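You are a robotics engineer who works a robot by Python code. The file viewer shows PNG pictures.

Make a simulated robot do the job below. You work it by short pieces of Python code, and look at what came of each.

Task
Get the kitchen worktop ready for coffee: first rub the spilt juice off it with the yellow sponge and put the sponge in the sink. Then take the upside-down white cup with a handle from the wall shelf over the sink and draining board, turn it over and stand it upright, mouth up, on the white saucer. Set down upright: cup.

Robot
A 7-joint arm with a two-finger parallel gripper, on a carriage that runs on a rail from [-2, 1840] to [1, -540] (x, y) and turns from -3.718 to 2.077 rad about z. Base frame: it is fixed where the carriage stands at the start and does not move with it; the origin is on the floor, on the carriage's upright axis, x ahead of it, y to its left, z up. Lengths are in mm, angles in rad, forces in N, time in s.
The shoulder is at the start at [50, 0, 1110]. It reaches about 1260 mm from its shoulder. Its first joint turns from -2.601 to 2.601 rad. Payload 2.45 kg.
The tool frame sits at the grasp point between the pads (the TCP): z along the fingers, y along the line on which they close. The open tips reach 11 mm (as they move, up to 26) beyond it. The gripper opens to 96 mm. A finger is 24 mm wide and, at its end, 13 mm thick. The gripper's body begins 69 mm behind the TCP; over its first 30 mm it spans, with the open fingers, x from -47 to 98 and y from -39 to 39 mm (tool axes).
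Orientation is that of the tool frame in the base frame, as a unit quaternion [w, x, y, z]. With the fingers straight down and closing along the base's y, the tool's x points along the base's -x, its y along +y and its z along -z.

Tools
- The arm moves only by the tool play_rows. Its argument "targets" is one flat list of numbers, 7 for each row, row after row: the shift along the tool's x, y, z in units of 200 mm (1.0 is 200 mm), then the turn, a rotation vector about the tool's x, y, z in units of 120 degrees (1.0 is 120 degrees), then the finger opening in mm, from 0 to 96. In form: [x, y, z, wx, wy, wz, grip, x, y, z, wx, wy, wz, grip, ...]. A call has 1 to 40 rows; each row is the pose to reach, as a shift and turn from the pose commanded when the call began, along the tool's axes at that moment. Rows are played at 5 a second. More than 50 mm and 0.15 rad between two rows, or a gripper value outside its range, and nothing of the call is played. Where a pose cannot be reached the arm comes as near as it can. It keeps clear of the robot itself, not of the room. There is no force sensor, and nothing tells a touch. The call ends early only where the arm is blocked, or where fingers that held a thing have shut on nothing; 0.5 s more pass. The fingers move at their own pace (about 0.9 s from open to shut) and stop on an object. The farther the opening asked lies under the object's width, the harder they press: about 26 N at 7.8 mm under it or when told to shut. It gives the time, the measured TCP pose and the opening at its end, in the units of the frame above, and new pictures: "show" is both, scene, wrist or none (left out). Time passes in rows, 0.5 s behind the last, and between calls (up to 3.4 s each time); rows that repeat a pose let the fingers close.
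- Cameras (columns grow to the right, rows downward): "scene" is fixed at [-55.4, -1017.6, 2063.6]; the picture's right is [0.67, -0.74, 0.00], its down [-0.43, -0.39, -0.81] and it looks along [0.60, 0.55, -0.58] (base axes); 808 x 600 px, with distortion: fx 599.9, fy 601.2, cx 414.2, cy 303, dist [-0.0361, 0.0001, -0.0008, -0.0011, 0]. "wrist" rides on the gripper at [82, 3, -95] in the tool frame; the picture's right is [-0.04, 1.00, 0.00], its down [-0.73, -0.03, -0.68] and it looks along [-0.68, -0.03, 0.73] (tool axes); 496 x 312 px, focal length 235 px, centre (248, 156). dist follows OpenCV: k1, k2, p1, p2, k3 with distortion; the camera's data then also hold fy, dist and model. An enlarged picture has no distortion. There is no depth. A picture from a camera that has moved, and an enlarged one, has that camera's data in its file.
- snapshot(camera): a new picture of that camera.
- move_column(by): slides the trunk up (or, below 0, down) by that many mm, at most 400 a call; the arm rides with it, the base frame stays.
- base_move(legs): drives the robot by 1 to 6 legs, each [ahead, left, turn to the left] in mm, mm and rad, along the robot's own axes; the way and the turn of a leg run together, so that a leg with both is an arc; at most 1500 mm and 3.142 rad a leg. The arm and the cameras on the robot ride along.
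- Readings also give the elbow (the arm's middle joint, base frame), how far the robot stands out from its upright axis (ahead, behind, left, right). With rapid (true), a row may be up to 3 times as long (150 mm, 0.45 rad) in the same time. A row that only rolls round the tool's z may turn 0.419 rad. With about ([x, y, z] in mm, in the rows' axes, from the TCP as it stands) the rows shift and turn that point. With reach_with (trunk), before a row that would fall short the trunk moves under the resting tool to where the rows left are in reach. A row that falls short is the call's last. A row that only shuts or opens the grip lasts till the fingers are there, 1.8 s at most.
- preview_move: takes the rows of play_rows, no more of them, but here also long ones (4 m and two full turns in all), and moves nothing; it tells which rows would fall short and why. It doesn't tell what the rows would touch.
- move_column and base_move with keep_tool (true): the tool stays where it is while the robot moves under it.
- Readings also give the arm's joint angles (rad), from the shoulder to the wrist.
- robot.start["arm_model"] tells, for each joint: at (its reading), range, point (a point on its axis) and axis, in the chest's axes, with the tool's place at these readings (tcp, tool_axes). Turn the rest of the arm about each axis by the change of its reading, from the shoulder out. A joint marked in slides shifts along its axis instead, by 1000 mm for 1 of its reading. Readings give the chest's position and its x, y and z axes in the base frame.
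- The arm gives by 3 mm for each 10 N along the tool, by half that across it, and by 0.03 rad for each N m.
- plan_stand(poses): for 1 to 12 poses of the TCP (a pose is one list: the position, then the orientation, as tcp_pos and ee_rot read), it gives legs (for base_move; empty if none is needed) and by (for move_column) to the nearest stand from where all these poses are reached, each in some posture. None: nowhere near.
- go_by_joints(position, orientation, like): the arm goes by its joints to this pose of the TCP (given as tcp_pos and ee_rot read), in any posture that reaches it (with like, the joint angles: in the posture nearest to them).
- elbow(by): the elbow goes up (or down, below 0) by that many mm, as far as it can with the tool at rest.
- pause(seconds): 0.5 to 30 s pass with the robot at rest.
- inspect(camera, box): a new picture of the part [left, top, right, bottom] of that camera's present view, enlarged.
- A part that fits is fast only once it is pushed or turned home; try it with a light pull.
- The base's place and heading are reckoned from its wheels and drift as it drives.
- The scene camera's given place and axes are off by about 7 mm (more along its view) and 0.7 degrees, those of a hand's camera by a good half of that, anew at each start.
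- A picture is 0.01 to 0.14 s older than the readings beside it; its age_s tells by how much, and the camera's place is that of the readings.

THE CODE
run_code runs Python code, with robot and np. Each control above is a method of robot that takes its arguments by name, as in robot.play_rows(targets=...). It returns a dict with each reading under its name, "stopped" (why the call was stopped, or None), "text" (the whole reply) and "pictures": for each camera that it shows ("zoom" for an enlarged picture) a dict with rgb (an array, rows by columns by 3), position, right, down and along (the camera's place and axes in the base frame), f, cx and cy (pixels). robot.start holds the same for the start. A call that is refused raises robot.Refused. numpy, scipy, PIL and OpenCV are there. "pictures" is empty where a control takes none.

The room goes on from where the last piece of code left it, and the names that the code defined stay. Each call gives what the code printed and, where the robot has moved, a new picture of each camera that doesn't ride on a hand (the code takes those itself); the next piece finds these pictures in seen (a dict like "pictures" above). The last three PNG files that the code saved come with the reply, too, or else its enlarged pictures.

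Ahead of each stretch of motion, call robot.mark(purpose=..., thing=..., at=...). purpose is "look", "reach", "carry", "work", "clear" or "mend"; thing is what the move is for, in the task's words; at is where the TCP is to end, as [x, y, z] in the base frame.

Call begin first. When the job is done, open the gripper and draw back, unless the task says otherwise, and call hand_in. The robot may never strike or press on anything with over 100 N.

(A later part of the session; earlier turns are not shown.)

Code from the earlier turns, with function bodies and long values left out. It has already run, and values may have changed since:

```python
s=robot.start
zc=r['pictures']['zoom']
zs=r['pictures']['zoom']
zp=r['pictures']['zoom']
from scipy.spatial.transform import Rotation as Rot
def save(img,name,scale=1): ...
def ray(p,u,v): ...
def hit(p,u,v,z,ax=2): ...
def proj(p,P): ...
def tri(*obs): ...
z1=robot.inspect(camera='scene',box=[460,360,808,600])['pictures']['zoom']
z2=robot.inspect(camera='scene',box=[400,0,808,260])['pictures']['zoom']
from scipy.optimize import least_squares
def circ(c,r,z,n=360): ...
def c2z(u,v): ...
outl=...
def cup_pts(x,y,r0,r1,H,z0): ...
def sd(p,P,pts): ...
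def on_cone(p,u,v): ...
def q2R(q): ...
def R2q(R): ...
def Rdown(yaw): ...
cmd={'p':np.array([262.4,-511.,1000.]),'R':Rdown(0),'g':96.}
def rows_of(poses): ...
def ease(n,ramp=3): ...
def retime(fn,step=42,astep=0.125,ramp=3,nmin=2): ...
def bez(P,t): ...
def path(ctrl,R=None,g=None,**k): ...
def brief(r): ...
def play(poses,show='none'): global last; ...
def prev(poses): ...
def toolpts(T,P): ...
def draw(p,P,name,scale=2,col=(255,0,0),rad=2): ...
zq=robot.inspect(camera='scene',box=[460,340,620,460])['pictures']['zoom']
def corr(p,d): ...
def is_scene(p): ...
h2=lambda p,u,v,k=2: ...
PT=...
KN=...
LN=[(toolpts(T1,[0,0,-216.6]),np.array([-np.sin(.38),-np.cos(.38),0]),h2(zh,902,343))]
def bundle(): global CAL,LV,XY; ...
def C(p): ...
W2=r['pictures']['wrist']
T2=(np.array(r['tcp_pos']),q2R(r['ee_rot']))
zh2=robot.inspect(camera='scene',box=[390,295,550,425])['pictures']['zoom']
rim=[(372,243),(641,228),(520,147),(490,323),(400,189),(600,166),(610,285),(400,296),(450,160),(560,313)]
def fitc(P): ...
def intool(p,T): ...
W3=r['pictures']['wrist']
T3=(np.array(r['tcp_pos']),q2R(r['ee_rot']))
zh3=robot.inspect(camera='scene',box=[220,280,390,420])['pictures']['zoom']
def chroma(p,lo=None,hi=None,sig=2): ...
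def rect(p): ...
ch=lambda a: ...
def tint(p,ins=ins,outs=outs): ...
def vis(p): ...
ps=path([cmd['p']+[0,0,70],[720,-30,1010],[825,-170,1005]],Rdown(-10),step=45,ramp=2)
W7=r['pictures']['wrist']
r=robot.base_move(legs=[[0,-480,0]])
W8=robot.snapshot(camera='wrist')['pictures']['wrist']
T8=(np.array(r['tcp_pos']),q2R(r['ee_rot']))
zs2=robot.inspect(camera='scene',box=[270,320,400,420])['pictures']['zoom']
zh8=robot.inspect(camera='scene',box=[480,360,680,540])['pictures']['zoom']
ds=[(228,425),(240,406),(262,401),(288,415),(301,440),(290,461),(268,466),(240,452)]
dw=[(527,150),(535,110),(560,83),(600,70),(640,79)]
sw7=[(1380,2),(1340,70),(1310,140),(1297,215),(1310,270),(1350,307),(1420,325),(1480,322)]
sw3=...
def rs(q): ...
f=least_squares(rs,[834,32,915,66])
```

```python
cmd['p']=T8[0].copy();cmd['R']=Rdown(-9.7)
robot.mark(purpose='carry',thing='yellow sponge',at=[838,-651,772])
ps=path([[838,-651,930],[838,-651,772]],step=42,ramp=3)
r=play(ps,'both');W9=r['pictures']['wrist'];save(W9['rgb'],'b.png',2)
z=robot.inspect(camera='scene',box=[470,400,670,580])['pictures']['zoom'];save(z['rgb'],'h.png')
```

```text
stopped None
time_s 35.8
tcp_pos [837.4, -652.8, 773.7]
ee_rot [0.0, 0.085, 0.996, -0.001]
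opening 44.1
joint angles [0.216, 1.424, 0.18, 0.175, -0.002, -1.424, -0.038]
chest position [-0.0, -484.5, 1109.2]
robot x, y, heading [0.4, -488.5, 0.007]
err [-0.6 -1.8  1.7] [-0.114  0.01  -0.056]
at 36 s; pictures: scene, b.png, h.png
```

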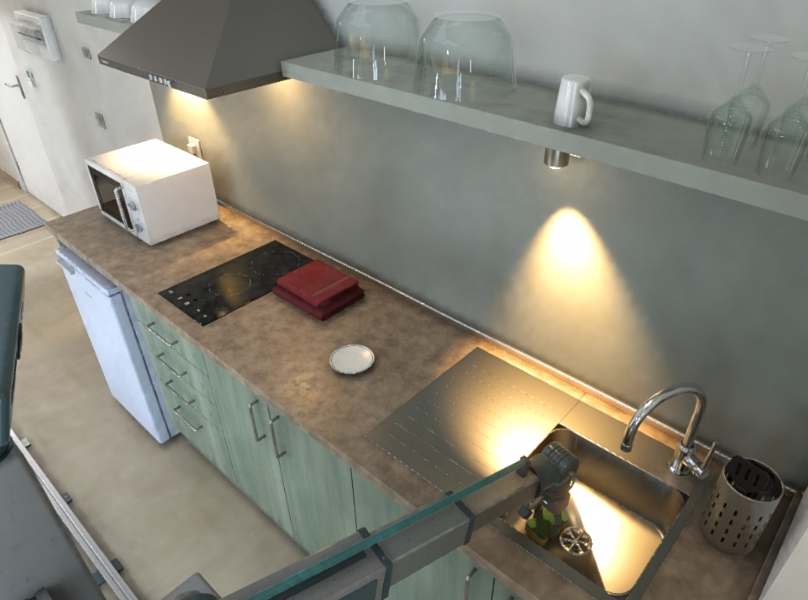

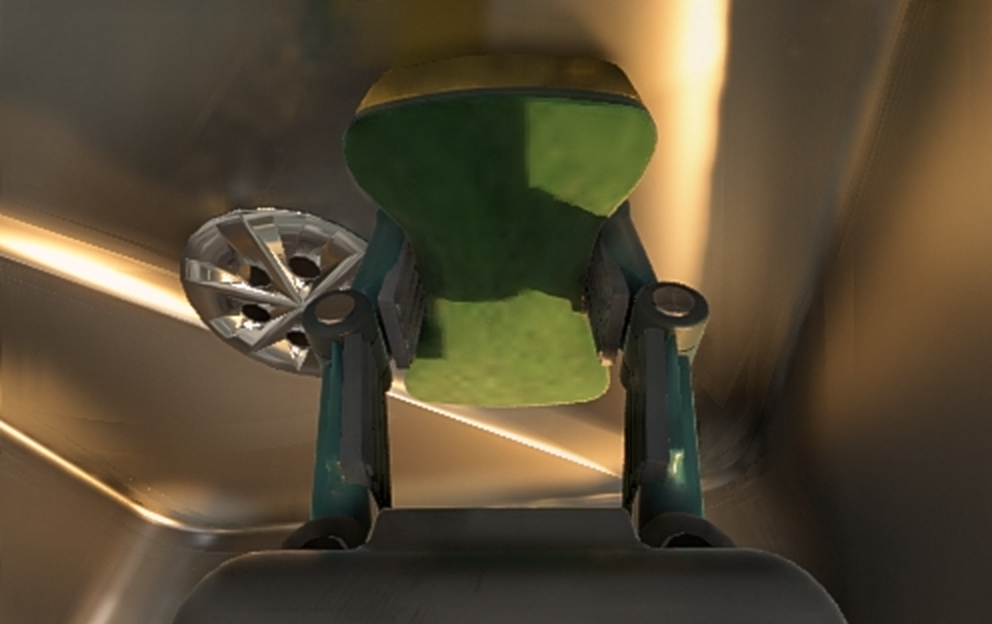

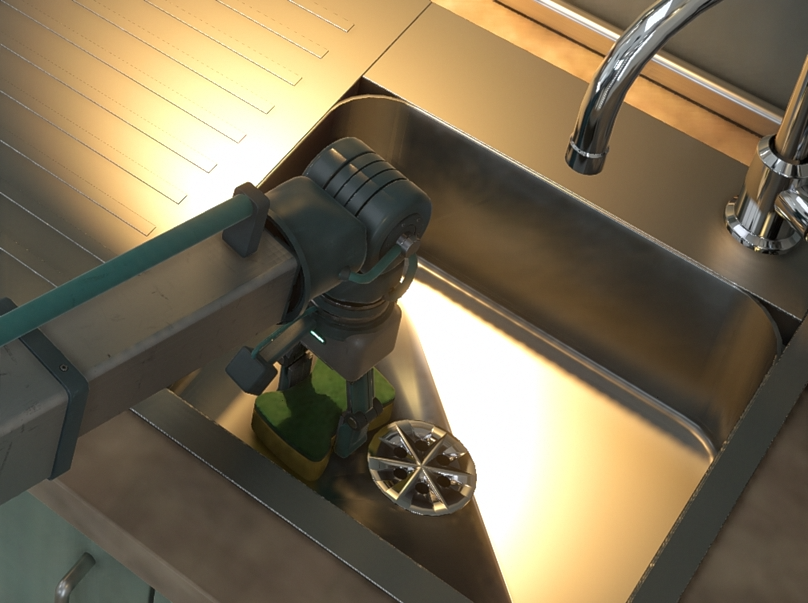

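```python
def yline(*obs):
    A=[];b=[]
    for p,u,v in obs:
        o,d=ray(C(p),u,v);n=np.array([-d[2],d[0]]);n/=np.linalg.norm(n);A.append(n);b.append(n@o[[0,2]])
    x=np.linalg.lstsq(np.array(A),np.array(b),rcond=None)[0];return x,np.array(A)@x-b
print(yline(h2(zq,1616,622),h2(zq,395,0),h2(W7,1060,778,3),h2(W8,1060,785,3)))
for xw in (1185,1195,1205):
    a=hit(C(zc),0,212,xw,0);b=hit(C(zc),808,378,xw,0);z=(a[2]+b[2])/2
    f=least_squares(lambda q:sd(C(zc),cup_pts(*q,z),outl),[1002,-472,35,29,85])
    print(xw,a[2],b[2],'front',hit(C(zc),0,476,z),hit(C(zc),505,601,z),'cup',f.x)
AM=s['arm_model']
def fk(q,chest=np.array([0,-484.5,1109.2]),hd=0.007):
    pts=np.array(AM['point']+[AM['tcp']],float);ax=np.array(AM['axis'],float);R=Rot.from_matrix(np.array(AM['tool_axes']).T)
    for i in range(7):
        dq=q[i]-AM['at'][i]
        if AM['slides'][i]: pts[i+1:]+=ax[i]*dq*1000
        else:
            Q=Rot.from_rotvec(ax[i]/np.linalg.norm(ax[i])*dq);pts[i+1:]=pts[i]+Q.apply(pts[i+1:]-pts[i]);R=Q*R
            if i<6: ax[i+1:]=Q.apply(ax[i+1:])
    B=Rot.from_euler('z',hd);return chest+B.apply(pts),B.apply(ax),B*R
def ik(p,R,q0):
    def e(x):
        P,_,Rr=fk([x[0],x[1],x[2],x[2],*x[3:]]);return np.r_[P[-1]-p,200*(Rr*R.inv()).as_rotvec()]
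    x=least_squares(e,[q0[0],q0[1],q0[2],*q0[4:]],method='lm').x;return np.array([x[0],x[1],x[2],x[2],*x[3:]])
def trace(ps,every=2,q=None):
    q=last['joint angles'] if q is None else q
    for i,(p,R,g) in enumerate(ps):
        q=ik(p,R,q)
        if i%every==0 or i==len(ps)-1: print(i,np.round(p),'q',np.round(q,2),'wrist',np.round(p+R.apply([0,0,-216.6])))
    return q
def Rh(yaw,pitch=0,roll=0): # fingers level toward yaw, pitch up positive; roll 0 = camera below
    return Rot.from_euler('z',yaw,degrees=True)*Rot.from_euler('y',90-pitch,degrees=True)*Rot.from_euler('z',roll,degrees=True)
print(fk(last['joint angles'])[0][-1])
print(hit(C(z2),225,205,1676),hit(C(z2),590,330,1676))
```

```text
(array([1186.725,  920.915]), array([ 1.355, -1.364,  1.215, -1.205]))
1185 1688.1936981177273 1688.7155233628987 front [ 938.968 -397.731 1688.455] [ 940.33  -560.149 1688.455] cup [ 999.391 -474.943   33.713   27.125   83.831]
1195 1685.1766547326029 1685.7026876780758 front [ 946.984 -392.771 1685.44 ] [ 948.357 -556.5   1685.44 ] cup [1007.895 -470.606   33.985   27.342   84.497]
1205 1682.1596113474784 1682.689851993253 front [ 955.    -387.812 1682.425] [ 956.384 -552.85  1682.425] cup [1016.399 -466.269   34.257   27.558   85.164]
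[ 838.549 -651.84   773.424]
[1134.769 -261.158 1676.   ] [1018.118 -727.305 1676.   ]
at 36 s; pictures: none, as the robot has not moved
```

```python
robot.mark(purpose='clear',thing='yellow sponge',at=[832,-651,950])
ps=[(cmd['p']+[0,0,1],cmd['R'],82)]+path([[838,-651,850],[832,-651,950]],g=82,step=46,ramp=2)
r=play(ps,'none')
A45=np.array([np.cos(np.radians(45)),np.sin(np.radians(45)),0])
PG=np.array([1001,-474,1726.])-185*A45
ps=path([[815,-651,1300],[770,-660,1640],PG-95*A45,PG],Rh(45),g=96,step=47,ramp=3)
trace(ps);prev(ps)
print('max finger x near shelf level',max(toolpts((p,R),[[a,b,c] for a in(-12,12) for b in (-70,70) for c in (-25,11)])[:,0].max() for p,R,g in ps if p[2]>1500))
```

```text
stopped None
time_s 38.3
tcp_pos [831.1, -651.1, 950.0]
ee_rot [0.0, 0.085, 0.996, -0.001]
opening 82.1
joint angles [0.216, 1.642, 0.173, 0.168, -0.002, -1.642, -0.038]
chest position [0.2, -484.6, 1109.1]
robot x, y, heading [0.4, -488.5, 0.007]
err [-0.9 -0.1  0. ] [-0.114  0.01  -0.056]
0 [ 831. -651.  961.] q [ 0.22  1.66  0.17  0.17  0.01 -1.65 -0.05] wrist [ 829. -652. 1177.]
2 [ 828. -651. 1027.] q [ 0.23  1.74  0.17  0.17  0.05 -1.66 -0.09] wrist [ 809. -657. 1243.]
4 [ 822. -652. 1119.] q [ 0.25  1.86  0.16  0.16  0.11 -1.69 -0.14] wrist [ 782. -667. 1331.]
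6 [ 816. -653. 1210.] q [ 0.27  1.97  0.17  0.17  0.19 -1.72 -0.19] wrist [ 754. -677. 1416.]
8 [ 809. -654. 1301.] q [ 0.3   2.07  0.17  0.17  0.28 -1.73 -0.23] wrist [ 727. -690. 1498.]
10 [ 804. -655. 1392.] q [ 0.33  2.17  0.18  0.18  0.38 -1.73 -0.27] wrist [ 700. -704. 1575.]
12 [ 800. -657. 1483.] q [ 0.37  2.25  0.2   0.2   0.51 -1.71 -0.32] wrist [ 676. -721. 1648.]
14 [ 800. -656. 1574.] q [ 0.41  2.31  0.22  0.22  0.66 -1.66 -0.37] wrist [ 656. -740. 1712.]
16 [ 809. -652. 1656.] q [ 0.44  2.35  0.23  0.23  0.86 -1.56 -0.46] wrist [ 650. -759. 1756.]
18 [ 829. -640. 1705.] q [ 0.44  2.34  0.24  0.24  1.04 -1.44 -0.58] wrist [ 664. -769. 1763.]
20 [ 856. -618. 1724.] q [ 0.42  2.3   0.24  0.24  1.23 -1.32 -0.74] wrist [ 698. -765. 1741.]
22 [ 870. -605. 1726.] q [ 0.4   2.28  0.24  0.24  1.31 -1.27 -0.82] wrist [ 717. -758. 1726.]
23 every row is in reach
max finger x near shelf level 927.460894756599
at 38 s; pictures: scene
```

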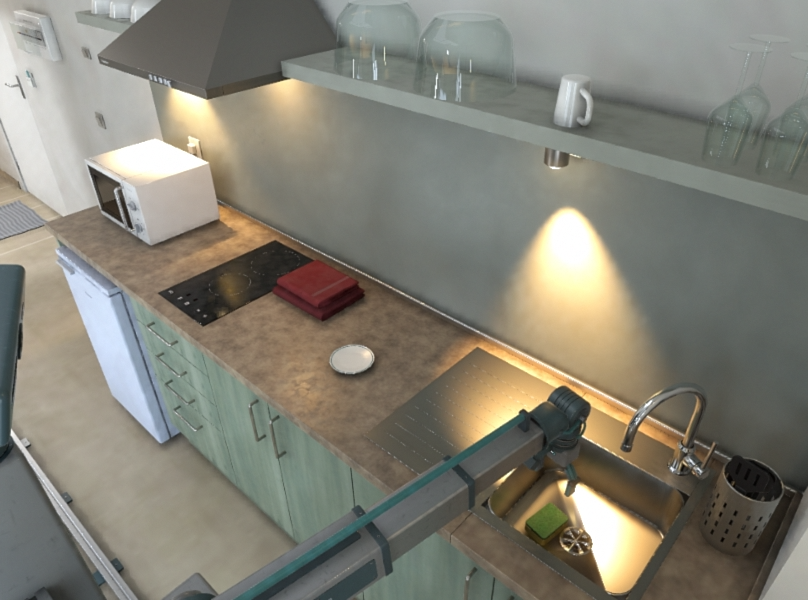

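```python
robot.mark(purpose='reach',thing='white cup',at=[995,-480,1723])
r=play(ps,'both');W10=r['pictures']['wrist'];T10=(np.array(r['tcp_pos']),q2R(r['ee_rot']));J10=r['joint angles']
save(W10['rgb'],'b.png',3)
w10=robot.inspect(camera='wrist',box=[160,0,340,113])['pictures']['zoom'];save(w10['rgb'],'a.png',3)
zh10=robot.inspect(camera='scene',box=[480,60,680,240])['pictures']['zoom'];save(zh10['rgb'],'h.png',2)
```

```text
stopped None
time_s 43.4
tcp_pos [870.2, -603.4, 1725.8]
ee_rot [0.653, -0.269, 0.655, 0.269]
opening 96.0
joint angles [0.394, 2.279, 0.246, 0.241, 1.297, -1.269, -0.817]
chest position [0.1, -484.6, 1109.1]
robot x, y, heading [0.4, -488.5, 0.007]
err [ 0.015  1.415 -0.2  ] [-0.062  0.15  -0.284]
at 43 s; pictures: scene, b.png, a.png, h.png
```

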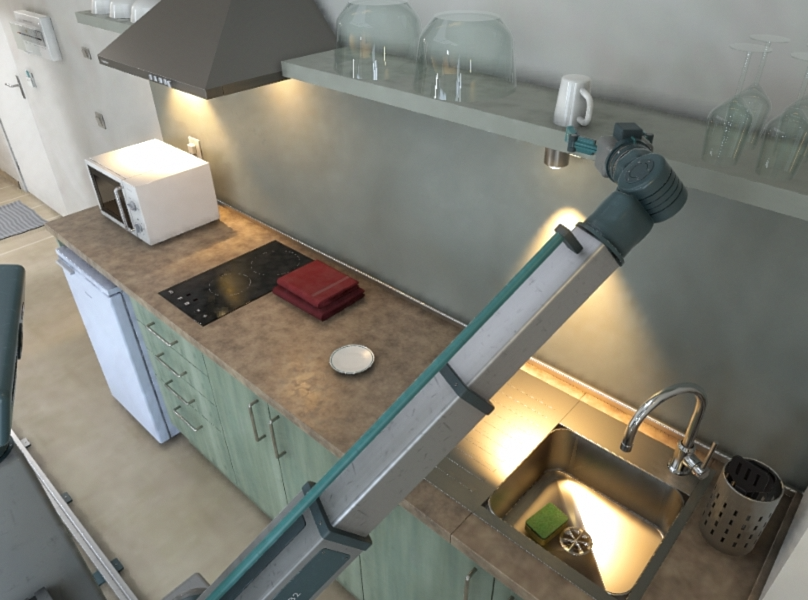

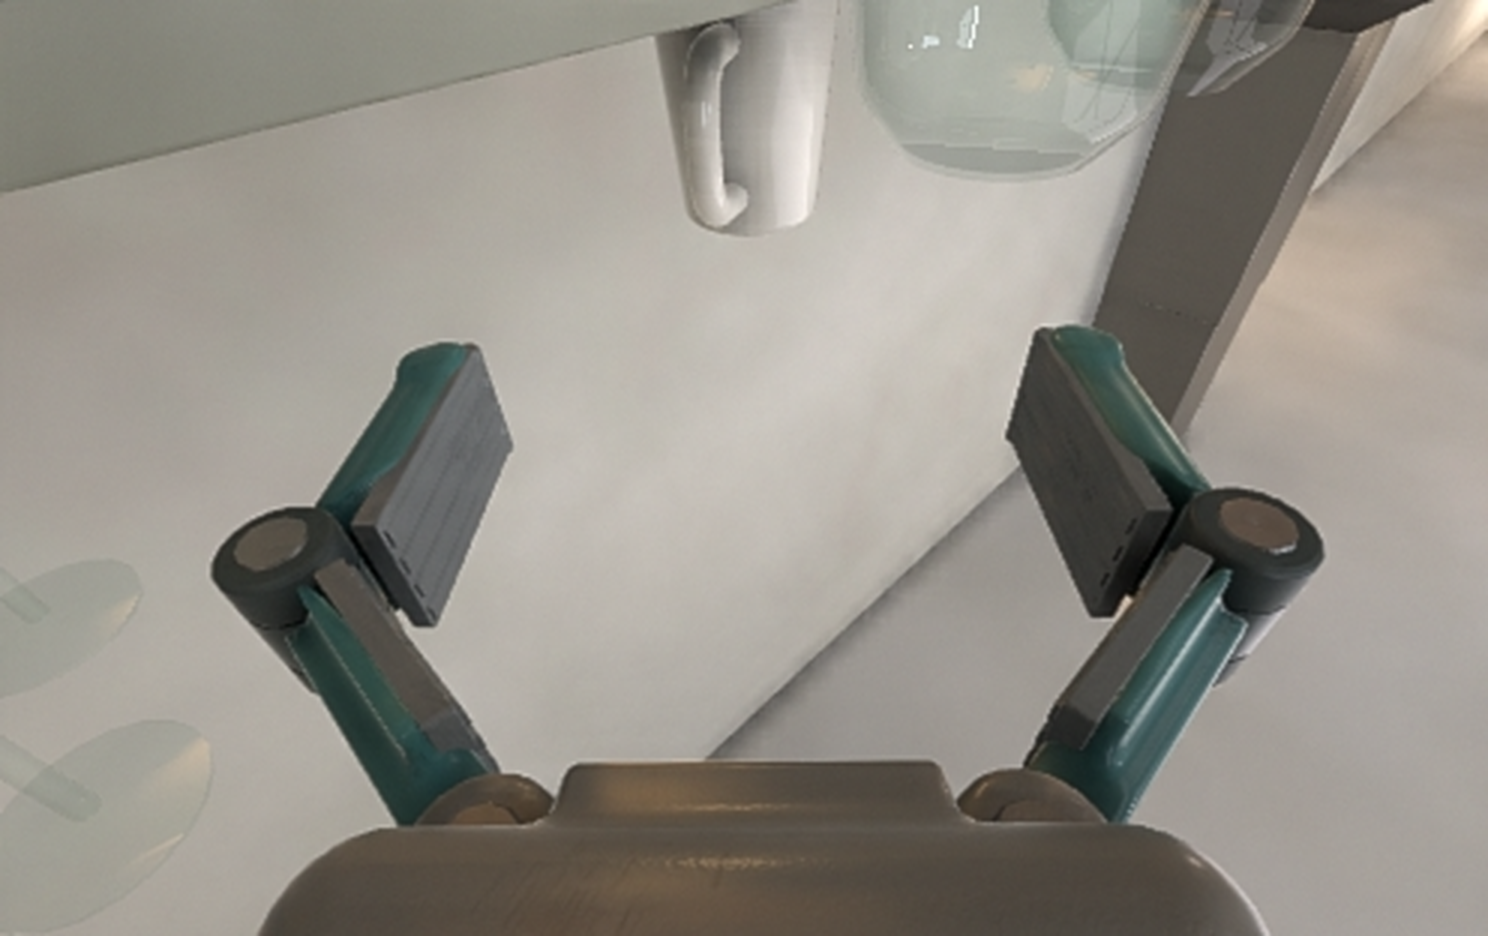

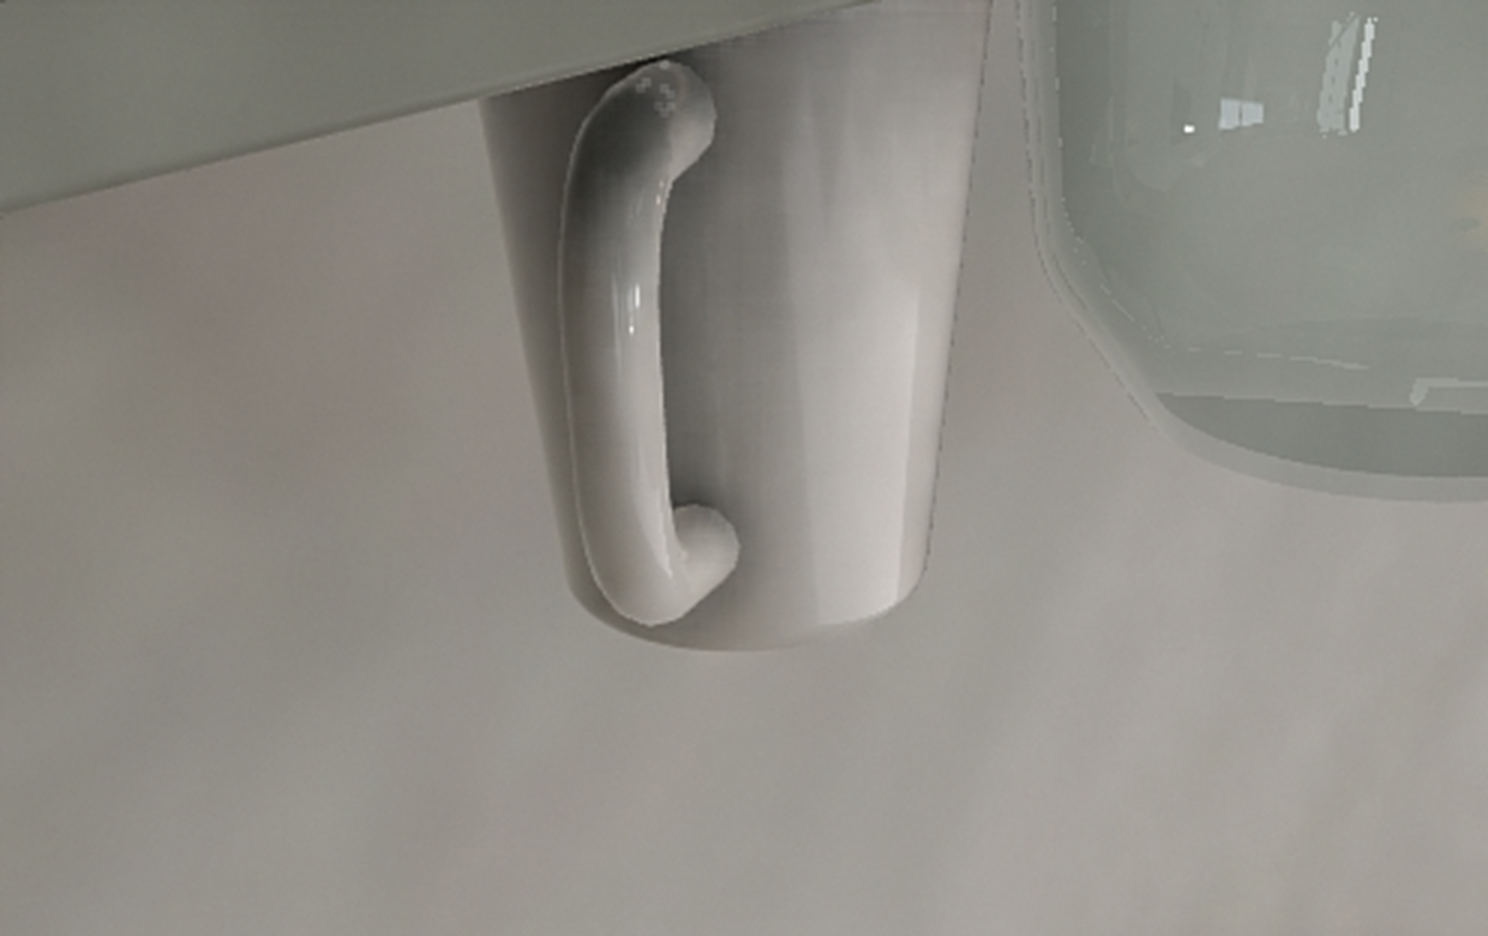

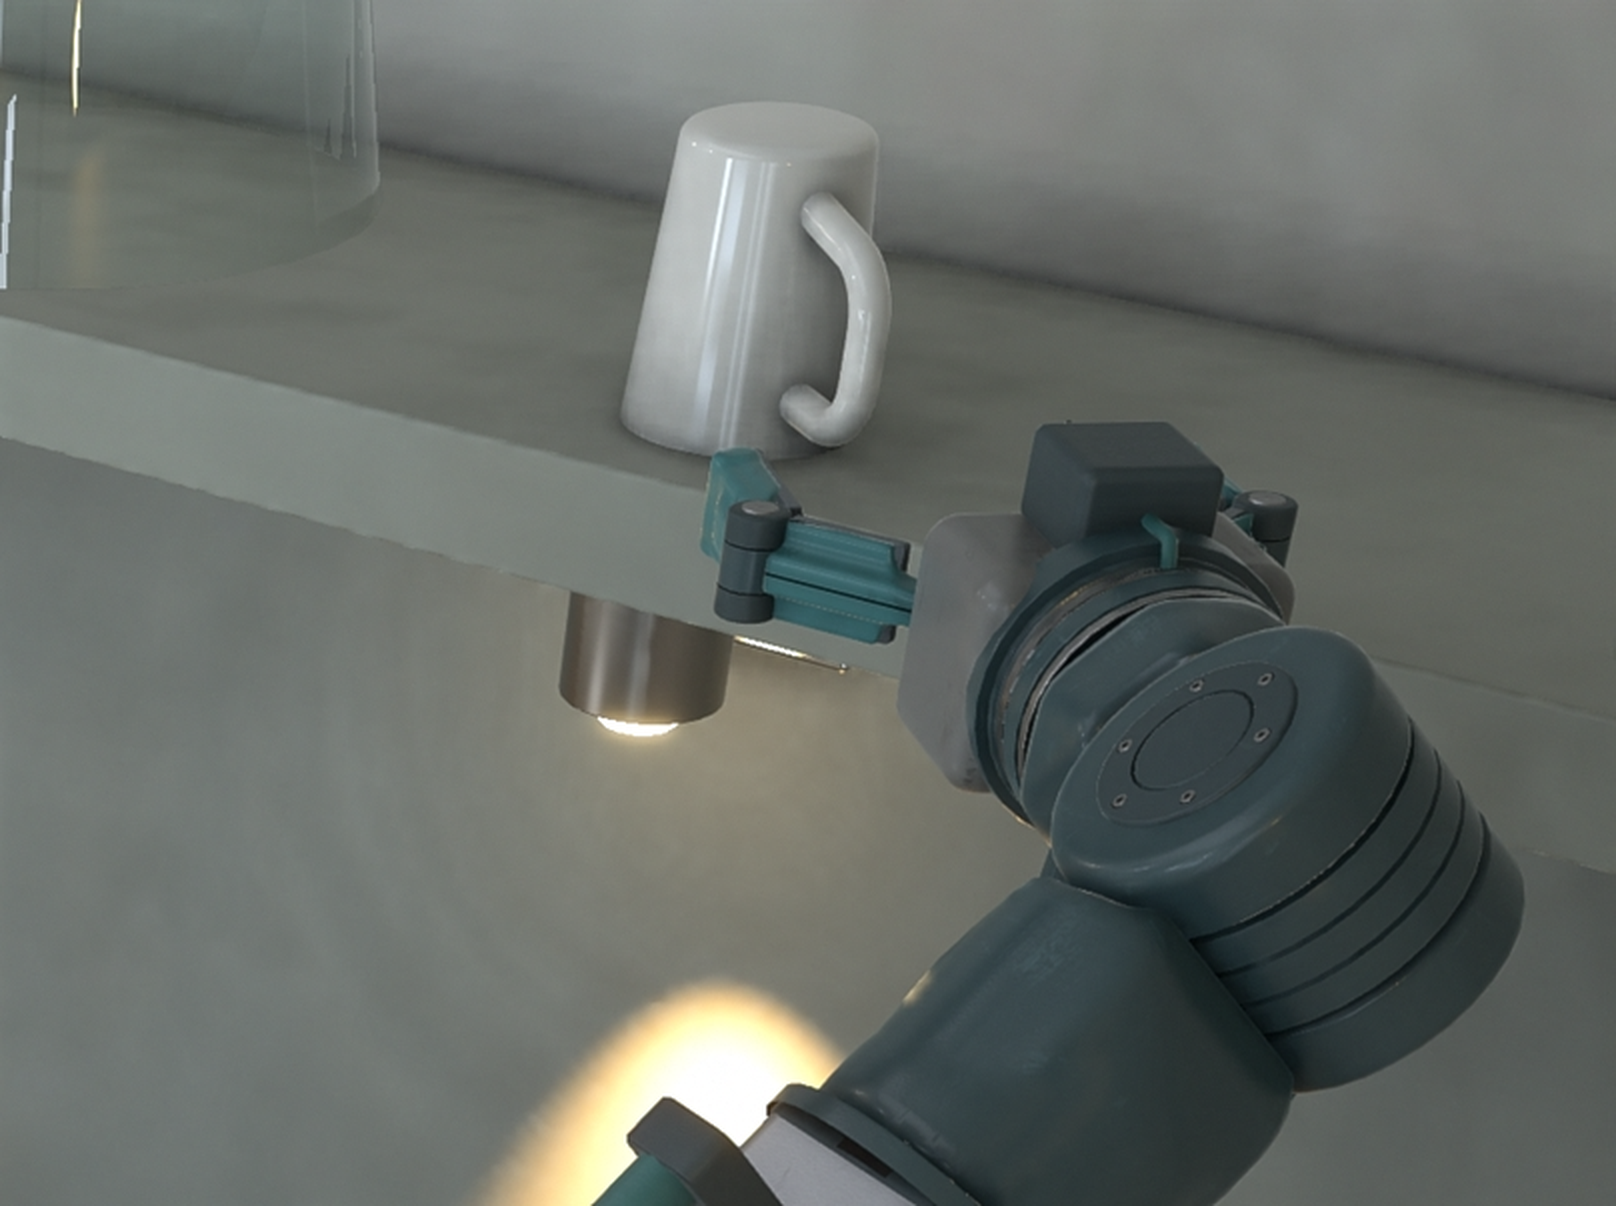

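```python
# check the scene calibration on the hand here
zt=intool(C(zh10),T10)
print('knuckle caps',hit(zt,760/2,509/2,-13.5,0),hit(zt,1268/2,499/2,-13.5,0))
print('box top',[hit(zt,u/2,v/2,-47,0) for u,v in [(1038,424),(1170,422),(1224,468),(1094,470)]])
wt=intool(C(W10),T10);print('caps wrist',hit(wt,270/3,543/3,13.5,0),hit(wt,1260/3,524/3,13.5,0))
P,ax,_=fk(J10);wcn=toolpts(T10,[0,0,-216.6]);o,d=ray(C(zh10),1193/2,740/2);nn=np.cross(ax[5],d);print('axis miss',(wcn-o)@nn/np.linalg.norm(nn),np.linalg.lstsq(np.stack([ax[5],-d],1),o-wcn,rcond=None)[0])
print('edge',yline(h2(w10,0,216,3),h2(w10,875,1,3),h2(W10,0,193,3),(zc,0,476),(zc,505,601)))
ow=[(u/3,v/3) for u,v in [(480,102),(511,280),(543,460),(566,570),(600,620),(680,646),(745,651),(820,637),(890,607),(922,575),(941,450),(965,240),(993,5)]]
def rs(q): 
    P=cup_pts(*q);return np.r_[sd(C(zc),P,outl)/3.1,sd(C(w10),P,ow)/2.4]
f=least_squares(rs,[1001,-474,34,27,84,1688]);print(f.x,f.fun)
print('roots',tri((C(zc),*c2z(682,398)),h2(C(w10),696,547,3)),tri((C(zc),*c2z(622,975)),h2(C(w10),668,113,3)))
```

```text
knuckle caps [-13.5    61.192 -35.   ] [-13.5   -61.913 -35.312]
box top [array([-47.   ,  14.932, -78.502]), array([-47.   , -15.109, -78.917]), array([ -47.   ,  -15.705, -110.359]), array([ -47.   ,   13.033, -109.951])]
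caps wrist [ 13.5   -61.738 -37.007] [ 13.5    64.291 -36.987]
axis miss -0.3066889831676762 [-38.811 858.824]
edge (array([ 954.737, 1682.783]), array([-0.143,  0.006,  0.138,  0.243, -0.244]))
[1010.246 -468.259   33.77    27.324   84.148 1684.319] [-0.945  0.053  0.067 -0.094 -0.125  0.23   0.254 -0.855 -0.737 -0.956 -1.073  1.3    1.431  1.604 -0.117  0.562  0.988  1.126  1.397 -1.267 -1.055
 -0.93  -1.324 -1.646 -1.353 -0.918 -1.255 -0.74   0.859  1.489  1.631  1.947]
roots (array([ 996.019, -490.891, 1751.575]), [1.1, 1.1]) (array([ 992.9  , -495.117, 1698.545]), [1.5, 1.5])
at 43 s; pictures: none, as the robot has not moved
```

```python
KN+=[(toolpts(T10,[-13.5,61.5,-35.2]),h2(zh10,760,509),.7),(toolpts(T10,[-13.5,-61.5,-35.2]),h2(zh10,1268,499),.7),
     (toolpts(T10,[13.5,-61.5,-35.2]),h2(W10,270,543,3),.7),(toolpts(T10,[13.5,61.5,-35.2]),h2(W10,1260,524,3),.7)]
LN+=[(wcn,ax[5],h2(zh10,1193,740)),(toolpts(T2,[0,0,-216.6]),np.array([-np.sin(.358),-np.cos(.358),0]),h2(zh2,882,441)),(toolpts(T3,[0,0,-216.6]),np.array([np.sin(.075),-np.cos(.075),0]),h2(zh3,847,378))]
PT['h1']=(None,[(zc,*c2z(682,398)),h2(w10,696,547,3)]);PT['h2']=(None,[(zc,*c2z(622,975)),h2(w10,668,113,3)])
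PT['bcorner'][1].append(h2(W3,25,633,3));PT['sinkc'][1].append(h2(W7,149,695,3))
PT['R4p']=('rib',[(zp,244,181),h2(W2,1407,176,3)]);PT['R5p']=('rib',[(zp,177,234),h2(W2,1300,5,3)])
f=bundle()
wt=intool(C(W10),T10);print('caps wrist',hit(wt,270/3,543/3,13.5,0),hit(wt,1260/3,524/3,13.5,0))
print('edge',yline(h2(w10,0,216,3),h2(w10,875,1,3),h2(W10,0,193,3),(zc,0,476),(zc,505,601)))
f=least_squares(rs,[1001,-474,34,27,84,1688]);print(f.x,np.abs(f.fun).max());CUP=f.x
for k in ('h1','h2'): print(XY[k],np.degrees(np.arctan2(XY[k][1]-CUP[1],XY[k][0]-CUP[0])))
for az in (-121,-123,-125):
  nn=np.array([-np.sin(np.radians(az)),np.cos(np.radians(az)),0])
  for p,u,v in [(zc,*c2z(832,680)),(zc,*c2z(800,930)),h2(w10,610,280,3),h2(w10,620,450,3)]:
    o,d=ray(C(p),u,v);P=o+d*((np.array([*CUP[:2],0])-o)@nn)/(d@nn);print(az,round(np.hypot(P[0]-CUP[0],P[1]-CUP[1]),1),round(P[2]-CUP[5],1))
print('shelf lower edge',hit(C(zh10),570/2,590/2,954,0))
print('palm',[hit(wt,750/3,762/3,x,0) for x in (8,12,16)])
```

```text
cost 621.6041548646512 215 max 14.141299971790215
[  0.861   0.642   0.365 -11.798   4.978   6.442  -1.458   0.417  -0.855  -3.494  -2.49    4.594   0.232]
{'rib': np.float64(902.0376517930832), 'sp': np.float64(935.6676899068796), 'top': np.float64(899.5391526537311)} [0.915 0.985 1.242]
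caps wrist [ 13.5   -63.812 -34.417] [ 13.5    63.645 -32.947]
edge (array([ 953.756, 1683.84 ]), array([-0.101, -0.568,  0.676,  0.068, -0.077]))
[1009.849 -469.715   33.677   27.368   84.853 1685.422] 1.0394616982060256
[ 994.429 -493.038 1753.44 ] -123.46915959357838
[ 991.756 -497.483 1700.744] -123.0866210623423
-121 58.0 50.1
-121 59.6 27.4
-121 53.8 27.0
-121 54.0 45.5
-123 61.2 51.2
-123 62.9 28.6
-123 60.2 25.0
-123 60.4 43.0
-125 64.9 52.4
-125 66.6 29.9
-125 68.3 22.5
-125 68.6 39.8
shelf lower edge [ 954.    -453.072 1646.048]
palm [array([  8.   ,  -1.487, -60.842]), array([ 12.   ,  -1.413, -62.554]), array([ 16.   ,  -1.338, -64.266])]
at 43 s; pictures: none, as the robot has not moved
```

```python
PT.pop('R4p');PT.pop('R5p');f=bundle()
print([hit(C(W2),u/3,v/3,LV['rib']) for u,v in [(1407,176),(1300,5)]])
wt=intool(C(W10),T10);print('caps wrist',hit(wt,270/3,543/3,13.5,0),hit(wt,1260/3,524/3,13.5,0))
print('edge',yline(h2(w10,0,216,3),h2(w10,875,1,3),h2(W10,0,193,3),(zc,0,476),(zc,505,601)))
f=least_squares(rs,[1001,-474,34,27,84,1688]);print(f.x,np.abs(f.fun).max());CUP=f.x
print('palm',[hit(wt,750/3,762/3,x,0) for x in (12,16,20,25)])
import itertools
def boxp(xs,ys,zs,n=7): return np.array(list(itertools.product(np.linspace(*xs,n),np.linspace(*ys,n),np.linspace(*zs,n))))
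camp=np.array([[92+a*14.5-b*16,y,-93-a*16-b*14] for a in np.linspace(0,1,6) for b in np.linspace(0,1,6) for y in (-9,3,15)])
stalk=np.array([[85-52*t,y,-112-10*t] for t in np.linspace(0,1,12) for y in (-5,11)])
ring=np.vstack([circ((0,0),34,z,40) for z in (-118,-135,-160)])
parts={'body':boxp((-26,26),(-39,39),(-120,-75)),'palm':boxp((-22,22),(-16,16),(-80,-69)),'box':boxp((-47,-25),(-16,16),(-112,-77)),'cam':camp,'stalk':stalk,'ring':ring}
def dshelf(P,xe=954,zt=1684,zb=1645):
    dx=xe-P[:,0];dz=np.maximum(P[:,2]-zt,zb-P[:,2]);return np.where((dx>0)&(dz>0),np.hypot(dx,dz),np.maximum(dx,dz)).min()
for psi,al,h1,d in [(45,0,36,8),(45,2,39,8),(43,2,39,8),(45,3,41,8),(45,2,39,10),(48,2,39,8)]:
    R=Rh(psi,al);p=np.array([CUP[0],CUP[1],1684+h1])-R.apply([0,0,d])
    print(psi,al,h1,d,{k:round(float(dshelf(toolpts((p,R),v))),1) for k,v in parts.items()})
```

```text
cost 14.308970907696096 201 max 2.142442266932608
[ 0.449  0.235  0.416 -3.923 -2.996  4.957 -0.237 -0.183 -0.421 -0.811  1.118  4.823 -0.116]
{'rib': np.float64(898.9843160065536), 'sp': np.float64(930.9464181596085), 'top': np.float64(896.2648806825613)} [0.94  1.034 1.261]
[array([ 982.068, -228.957,  898.984]), array([ 941.905, -229.103,  898.984])]
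caps wrist [ 13.5   -61.41  -36.087] [ 13.5    63.015 -35.812]
edge (array([ 952.613, 1682.978]), array([-0.138, -0.024,  0.163,  0.316, -0.317]))
[1009.929 -468.79    33.776   27.272   84.25  1683.856] 1.0938104708146077
palm [array([ 12.   ,   0.279, -64.341]), array([ 16.   ,   0.409, -66.155]), array([ 20.   ,   0.538, -67.969]), array([ 25.   ,   0.7  , -70.237])]
45 0 36 8 {'body': 10.0, 'palm': 14.0, 'box': 61.0, 'cam': 16.8, 'stalk': 26.6, 'ring': 20.1}
45 2 39 8 {'body': 8.9, 'palm': 13.9, 'box': 60.6, 'cam': 15.3, 'stalk': 24.8, 'ring': 18.8}
43 2 39 8 {'body': 9.1, 'palm': 13.9, 'box': 60.8, 'cam': 17.7, 'stalk': 27.7, 'ring': 21.8}
45 3 41 8 {'body': 8.8, 'palm': 14.4, 'box': 60.9, 'cam': 14.4, 'stalk': 23.8, 'ring': 18.4}
45 2 39 10 {'body': 9.0, 'palm': 13.9, 'box': 60.6, 'cam': 16.6, 'stalk': 26.2, 'ring': 19.9}
48 2 39 8 {'body': 8.5, 'palm': 13.9, 'box': 60.4, 'cam': 11.7, 'stalk': 20.1, 'ring': 14.6}
at 43 s; pictures: none, as the robot has not moved
```

```python
RG=Rh(46,2);PGR=np.array([CUP[0],CUP[1],1683.6+37.5])-RG.apply([0,0,9])
robot.mark(purpose='reach',thing='white cup',at=list(PGR))
ps=path([PGR-RG.apply([0,0,70])+[0,0,6],PGR],RG,step=26,ramp=3)
r=play(ps,'both');W11=r['pictures']['wrist'];T11=(np.array(r['tcp_pos']),q2R(r['ee_rot']))
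draw(C(W11),np.vstack([cup_pts(*CUP)[::6],[[953,y,1683] for y in range(-600,-400,5)]]),'b.png',3,rad=1)
zh11=robot.inspect(camera='scene',box=[510,55,660,185])['pictures']['zoom'];save(zh11['rgb'],'h.png',2)
```

```text
stopped None
time_s 45.8
tcp_pos [1004.7, -472.8, 1720.9]
ee_rot [0.661, -0.271, 0.642, 0.279]
opening 96.0
joint angles [0.183, 2.208, 0.279, 0.276, 1.213, -1.084, -0.852]
chest position [0.2, -484.5, 1109.1]
robot x, y, heading [0.4, -488.5, 0.007]
err [1.019 2.46  0.114] [-0.238  0.229 -0.231]
at 46 s; pictures: scene, b.png, h.png
```

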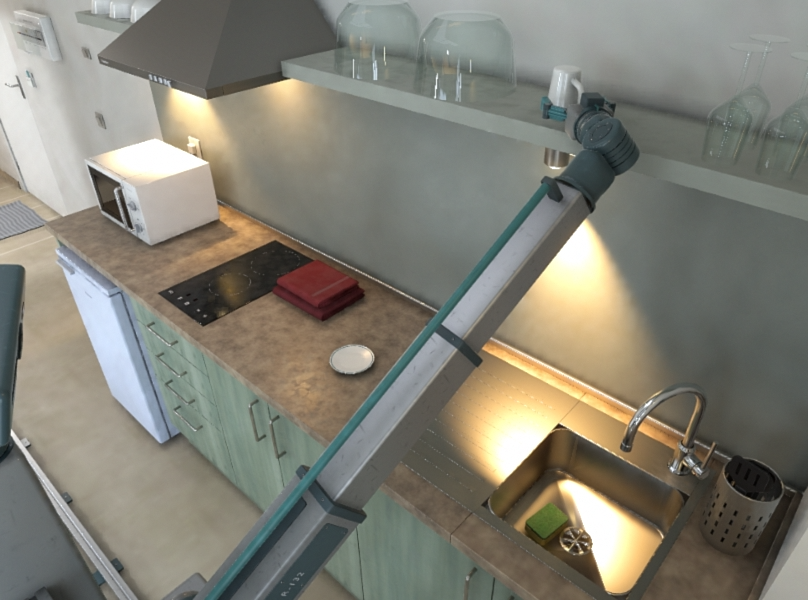

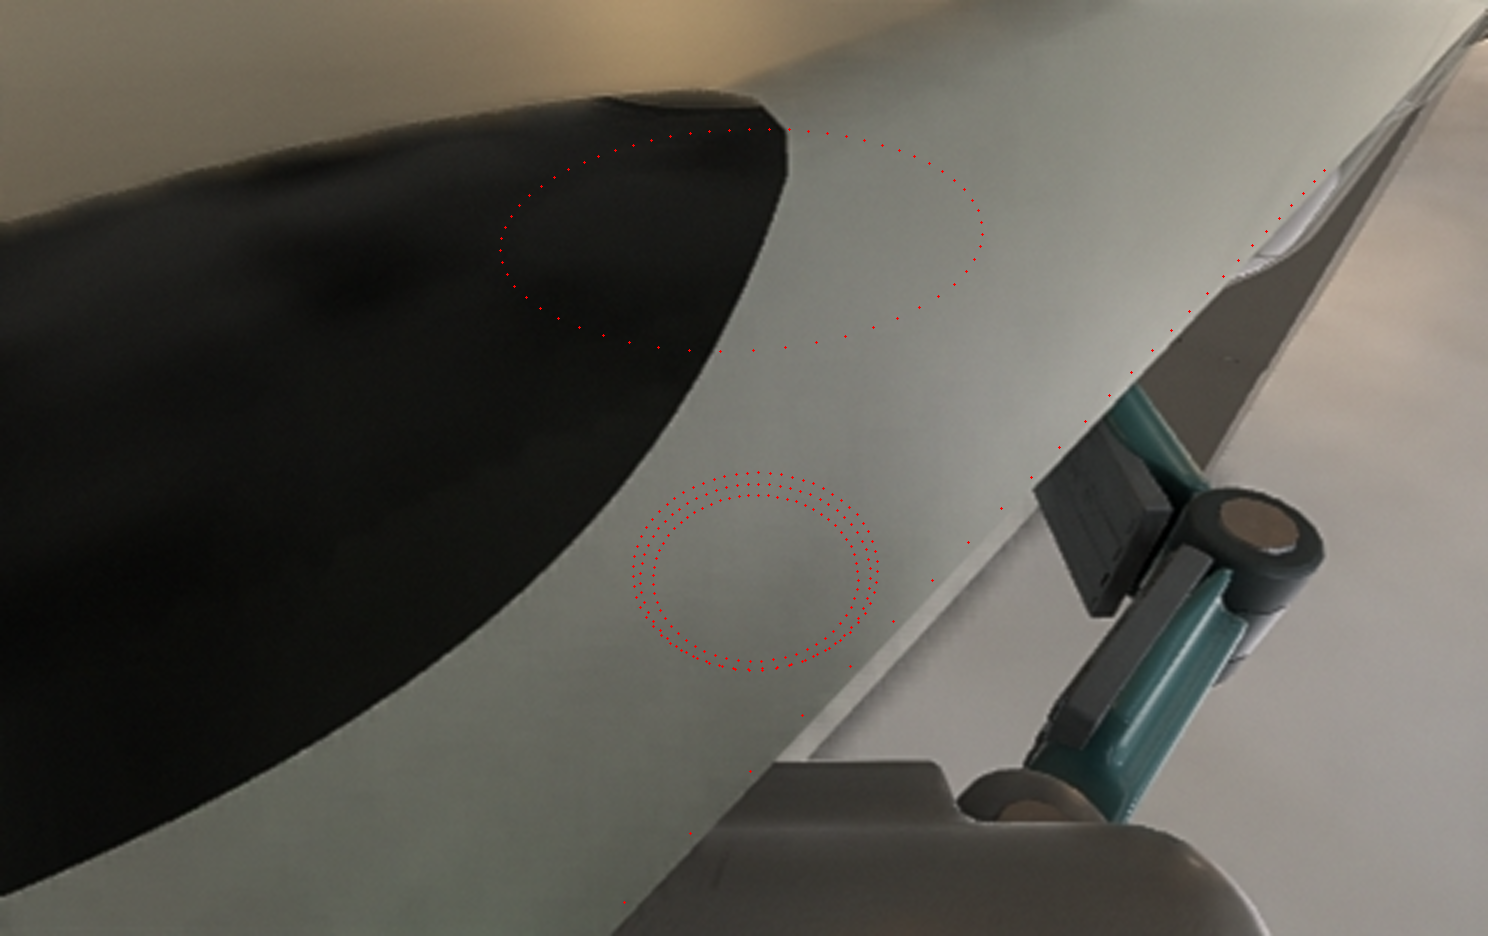

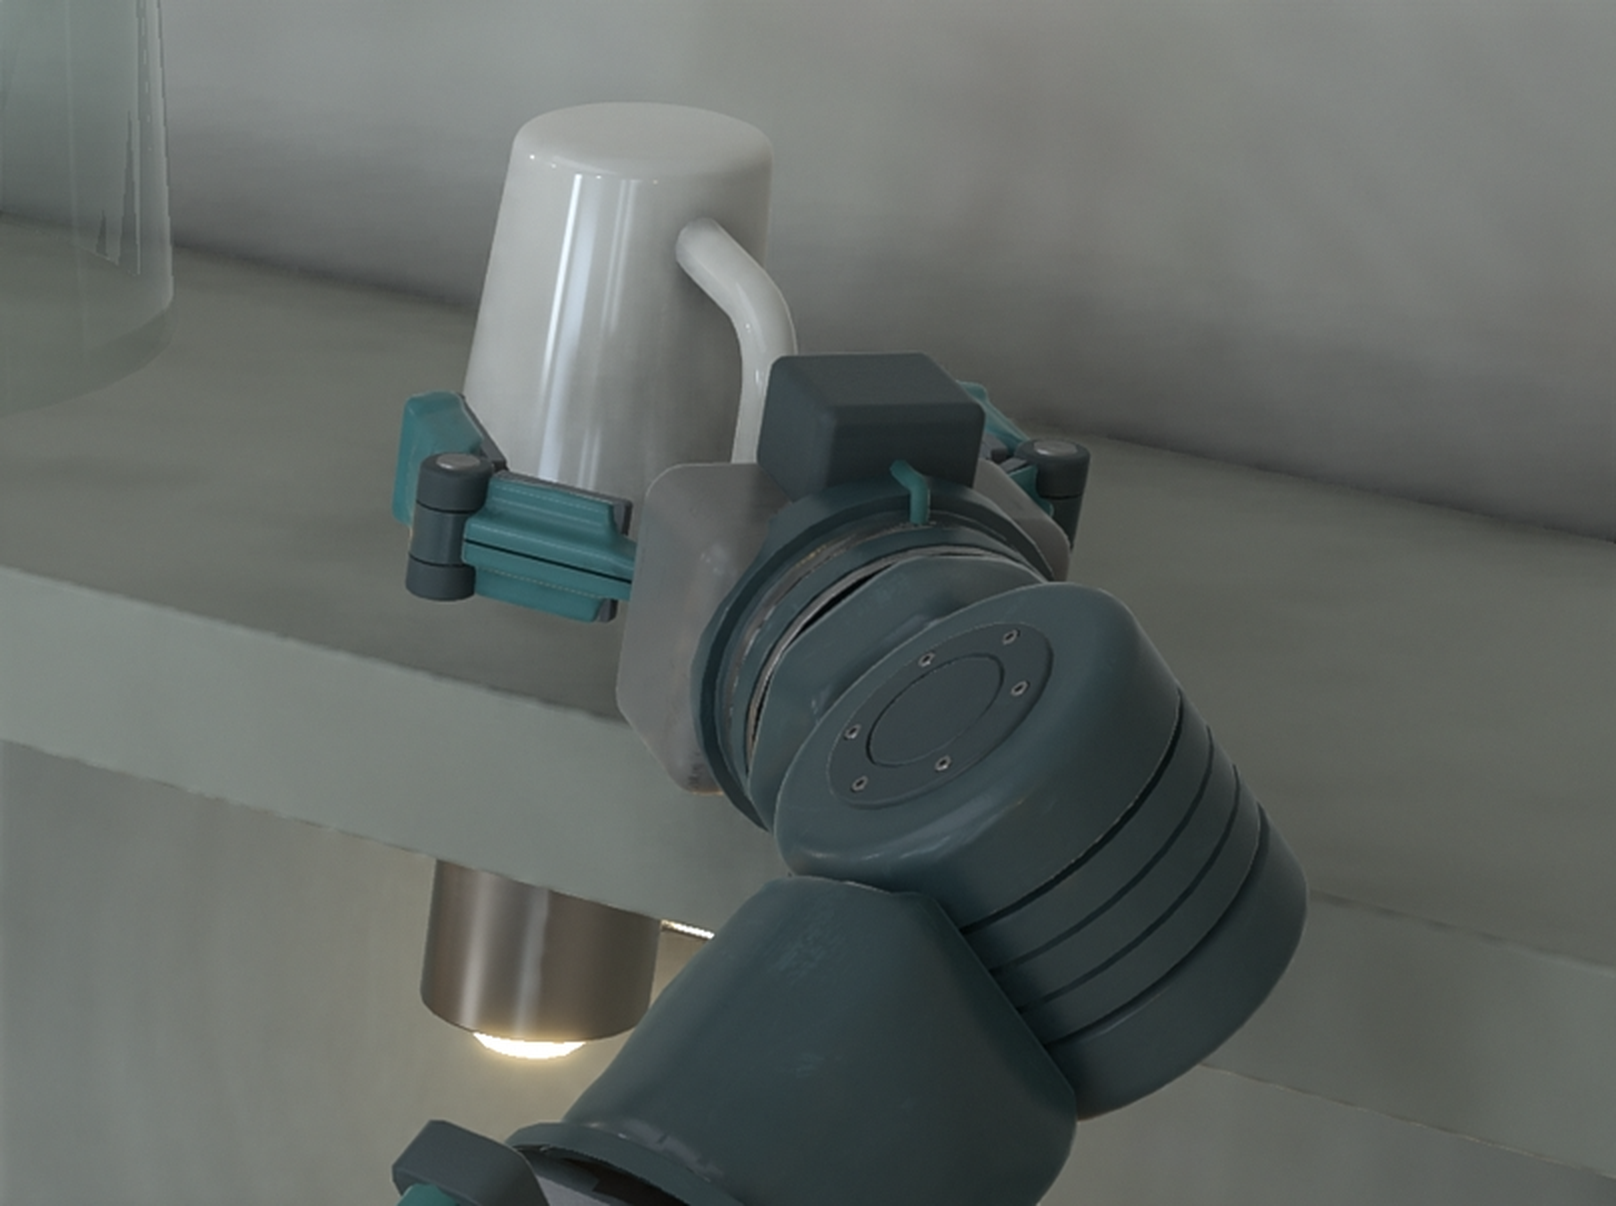

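```python
o11=[(u/2,v/2) for u,v in [(465,390),(488,270),(512,150),(530,122),(580,105),(630,101),(700,108),(750,125),(773,155),(770,220),(767,265)]]
f=least_squares(lambda q:sd(C(zh11),cup_pts(q[0],q[1],*CUP[2:]),o11),CUP[:2]);print(f.x,f.fun)
print('in tool',T11[1].inv().apply(np.array([*f.x,1721])-T11[0]))
zt=intool(C(zh11),T11)
print('knuckle caps',hit(zt,456/2,462/2,-13.5,0),hit(zt,1057/2,447/2,-13.5,0))
print('edge',yline(h2(w10,0,216,3),h2(w10,875,1,3),h2(W11,610,936,3),h2(W11,1225,285,3),(zc,0,476),(zc,505,601)))
print(C(W11)['position'])
zc2=robot.inspect(camera='scene',box=[520,50,640,140])['pictures']['zoom']
save(np.hstack([zc['rgb'],zc2['rgb']]),'a.png')
ww=robot.inspect(camera='wrist',box=[0,0,496,312])['pictures']['zoom']
save(255*(ww['rgb']/255.)**.5,'b.png',3)
```

```text
[1062.532 -420.883] [-0.418  0.371  0.67  -0.864  0.078  0.698  0.308 -0.422 -0.478  0.315  0.419]
in tool [ 2.16  -5.224 77.511]
knuckle caps [-13.5    61.826 -37.893] [-13.5   -61.309 -38.05 ]
edge (array([ 952.246, 1683.049]), array([ 0.017,  0.13 ,  0.039, -0.122,  0.252, -0.381]))
[ 939.455 -536.874 1638.64 ]
at 46 s; pictures: a.png, b.png
```

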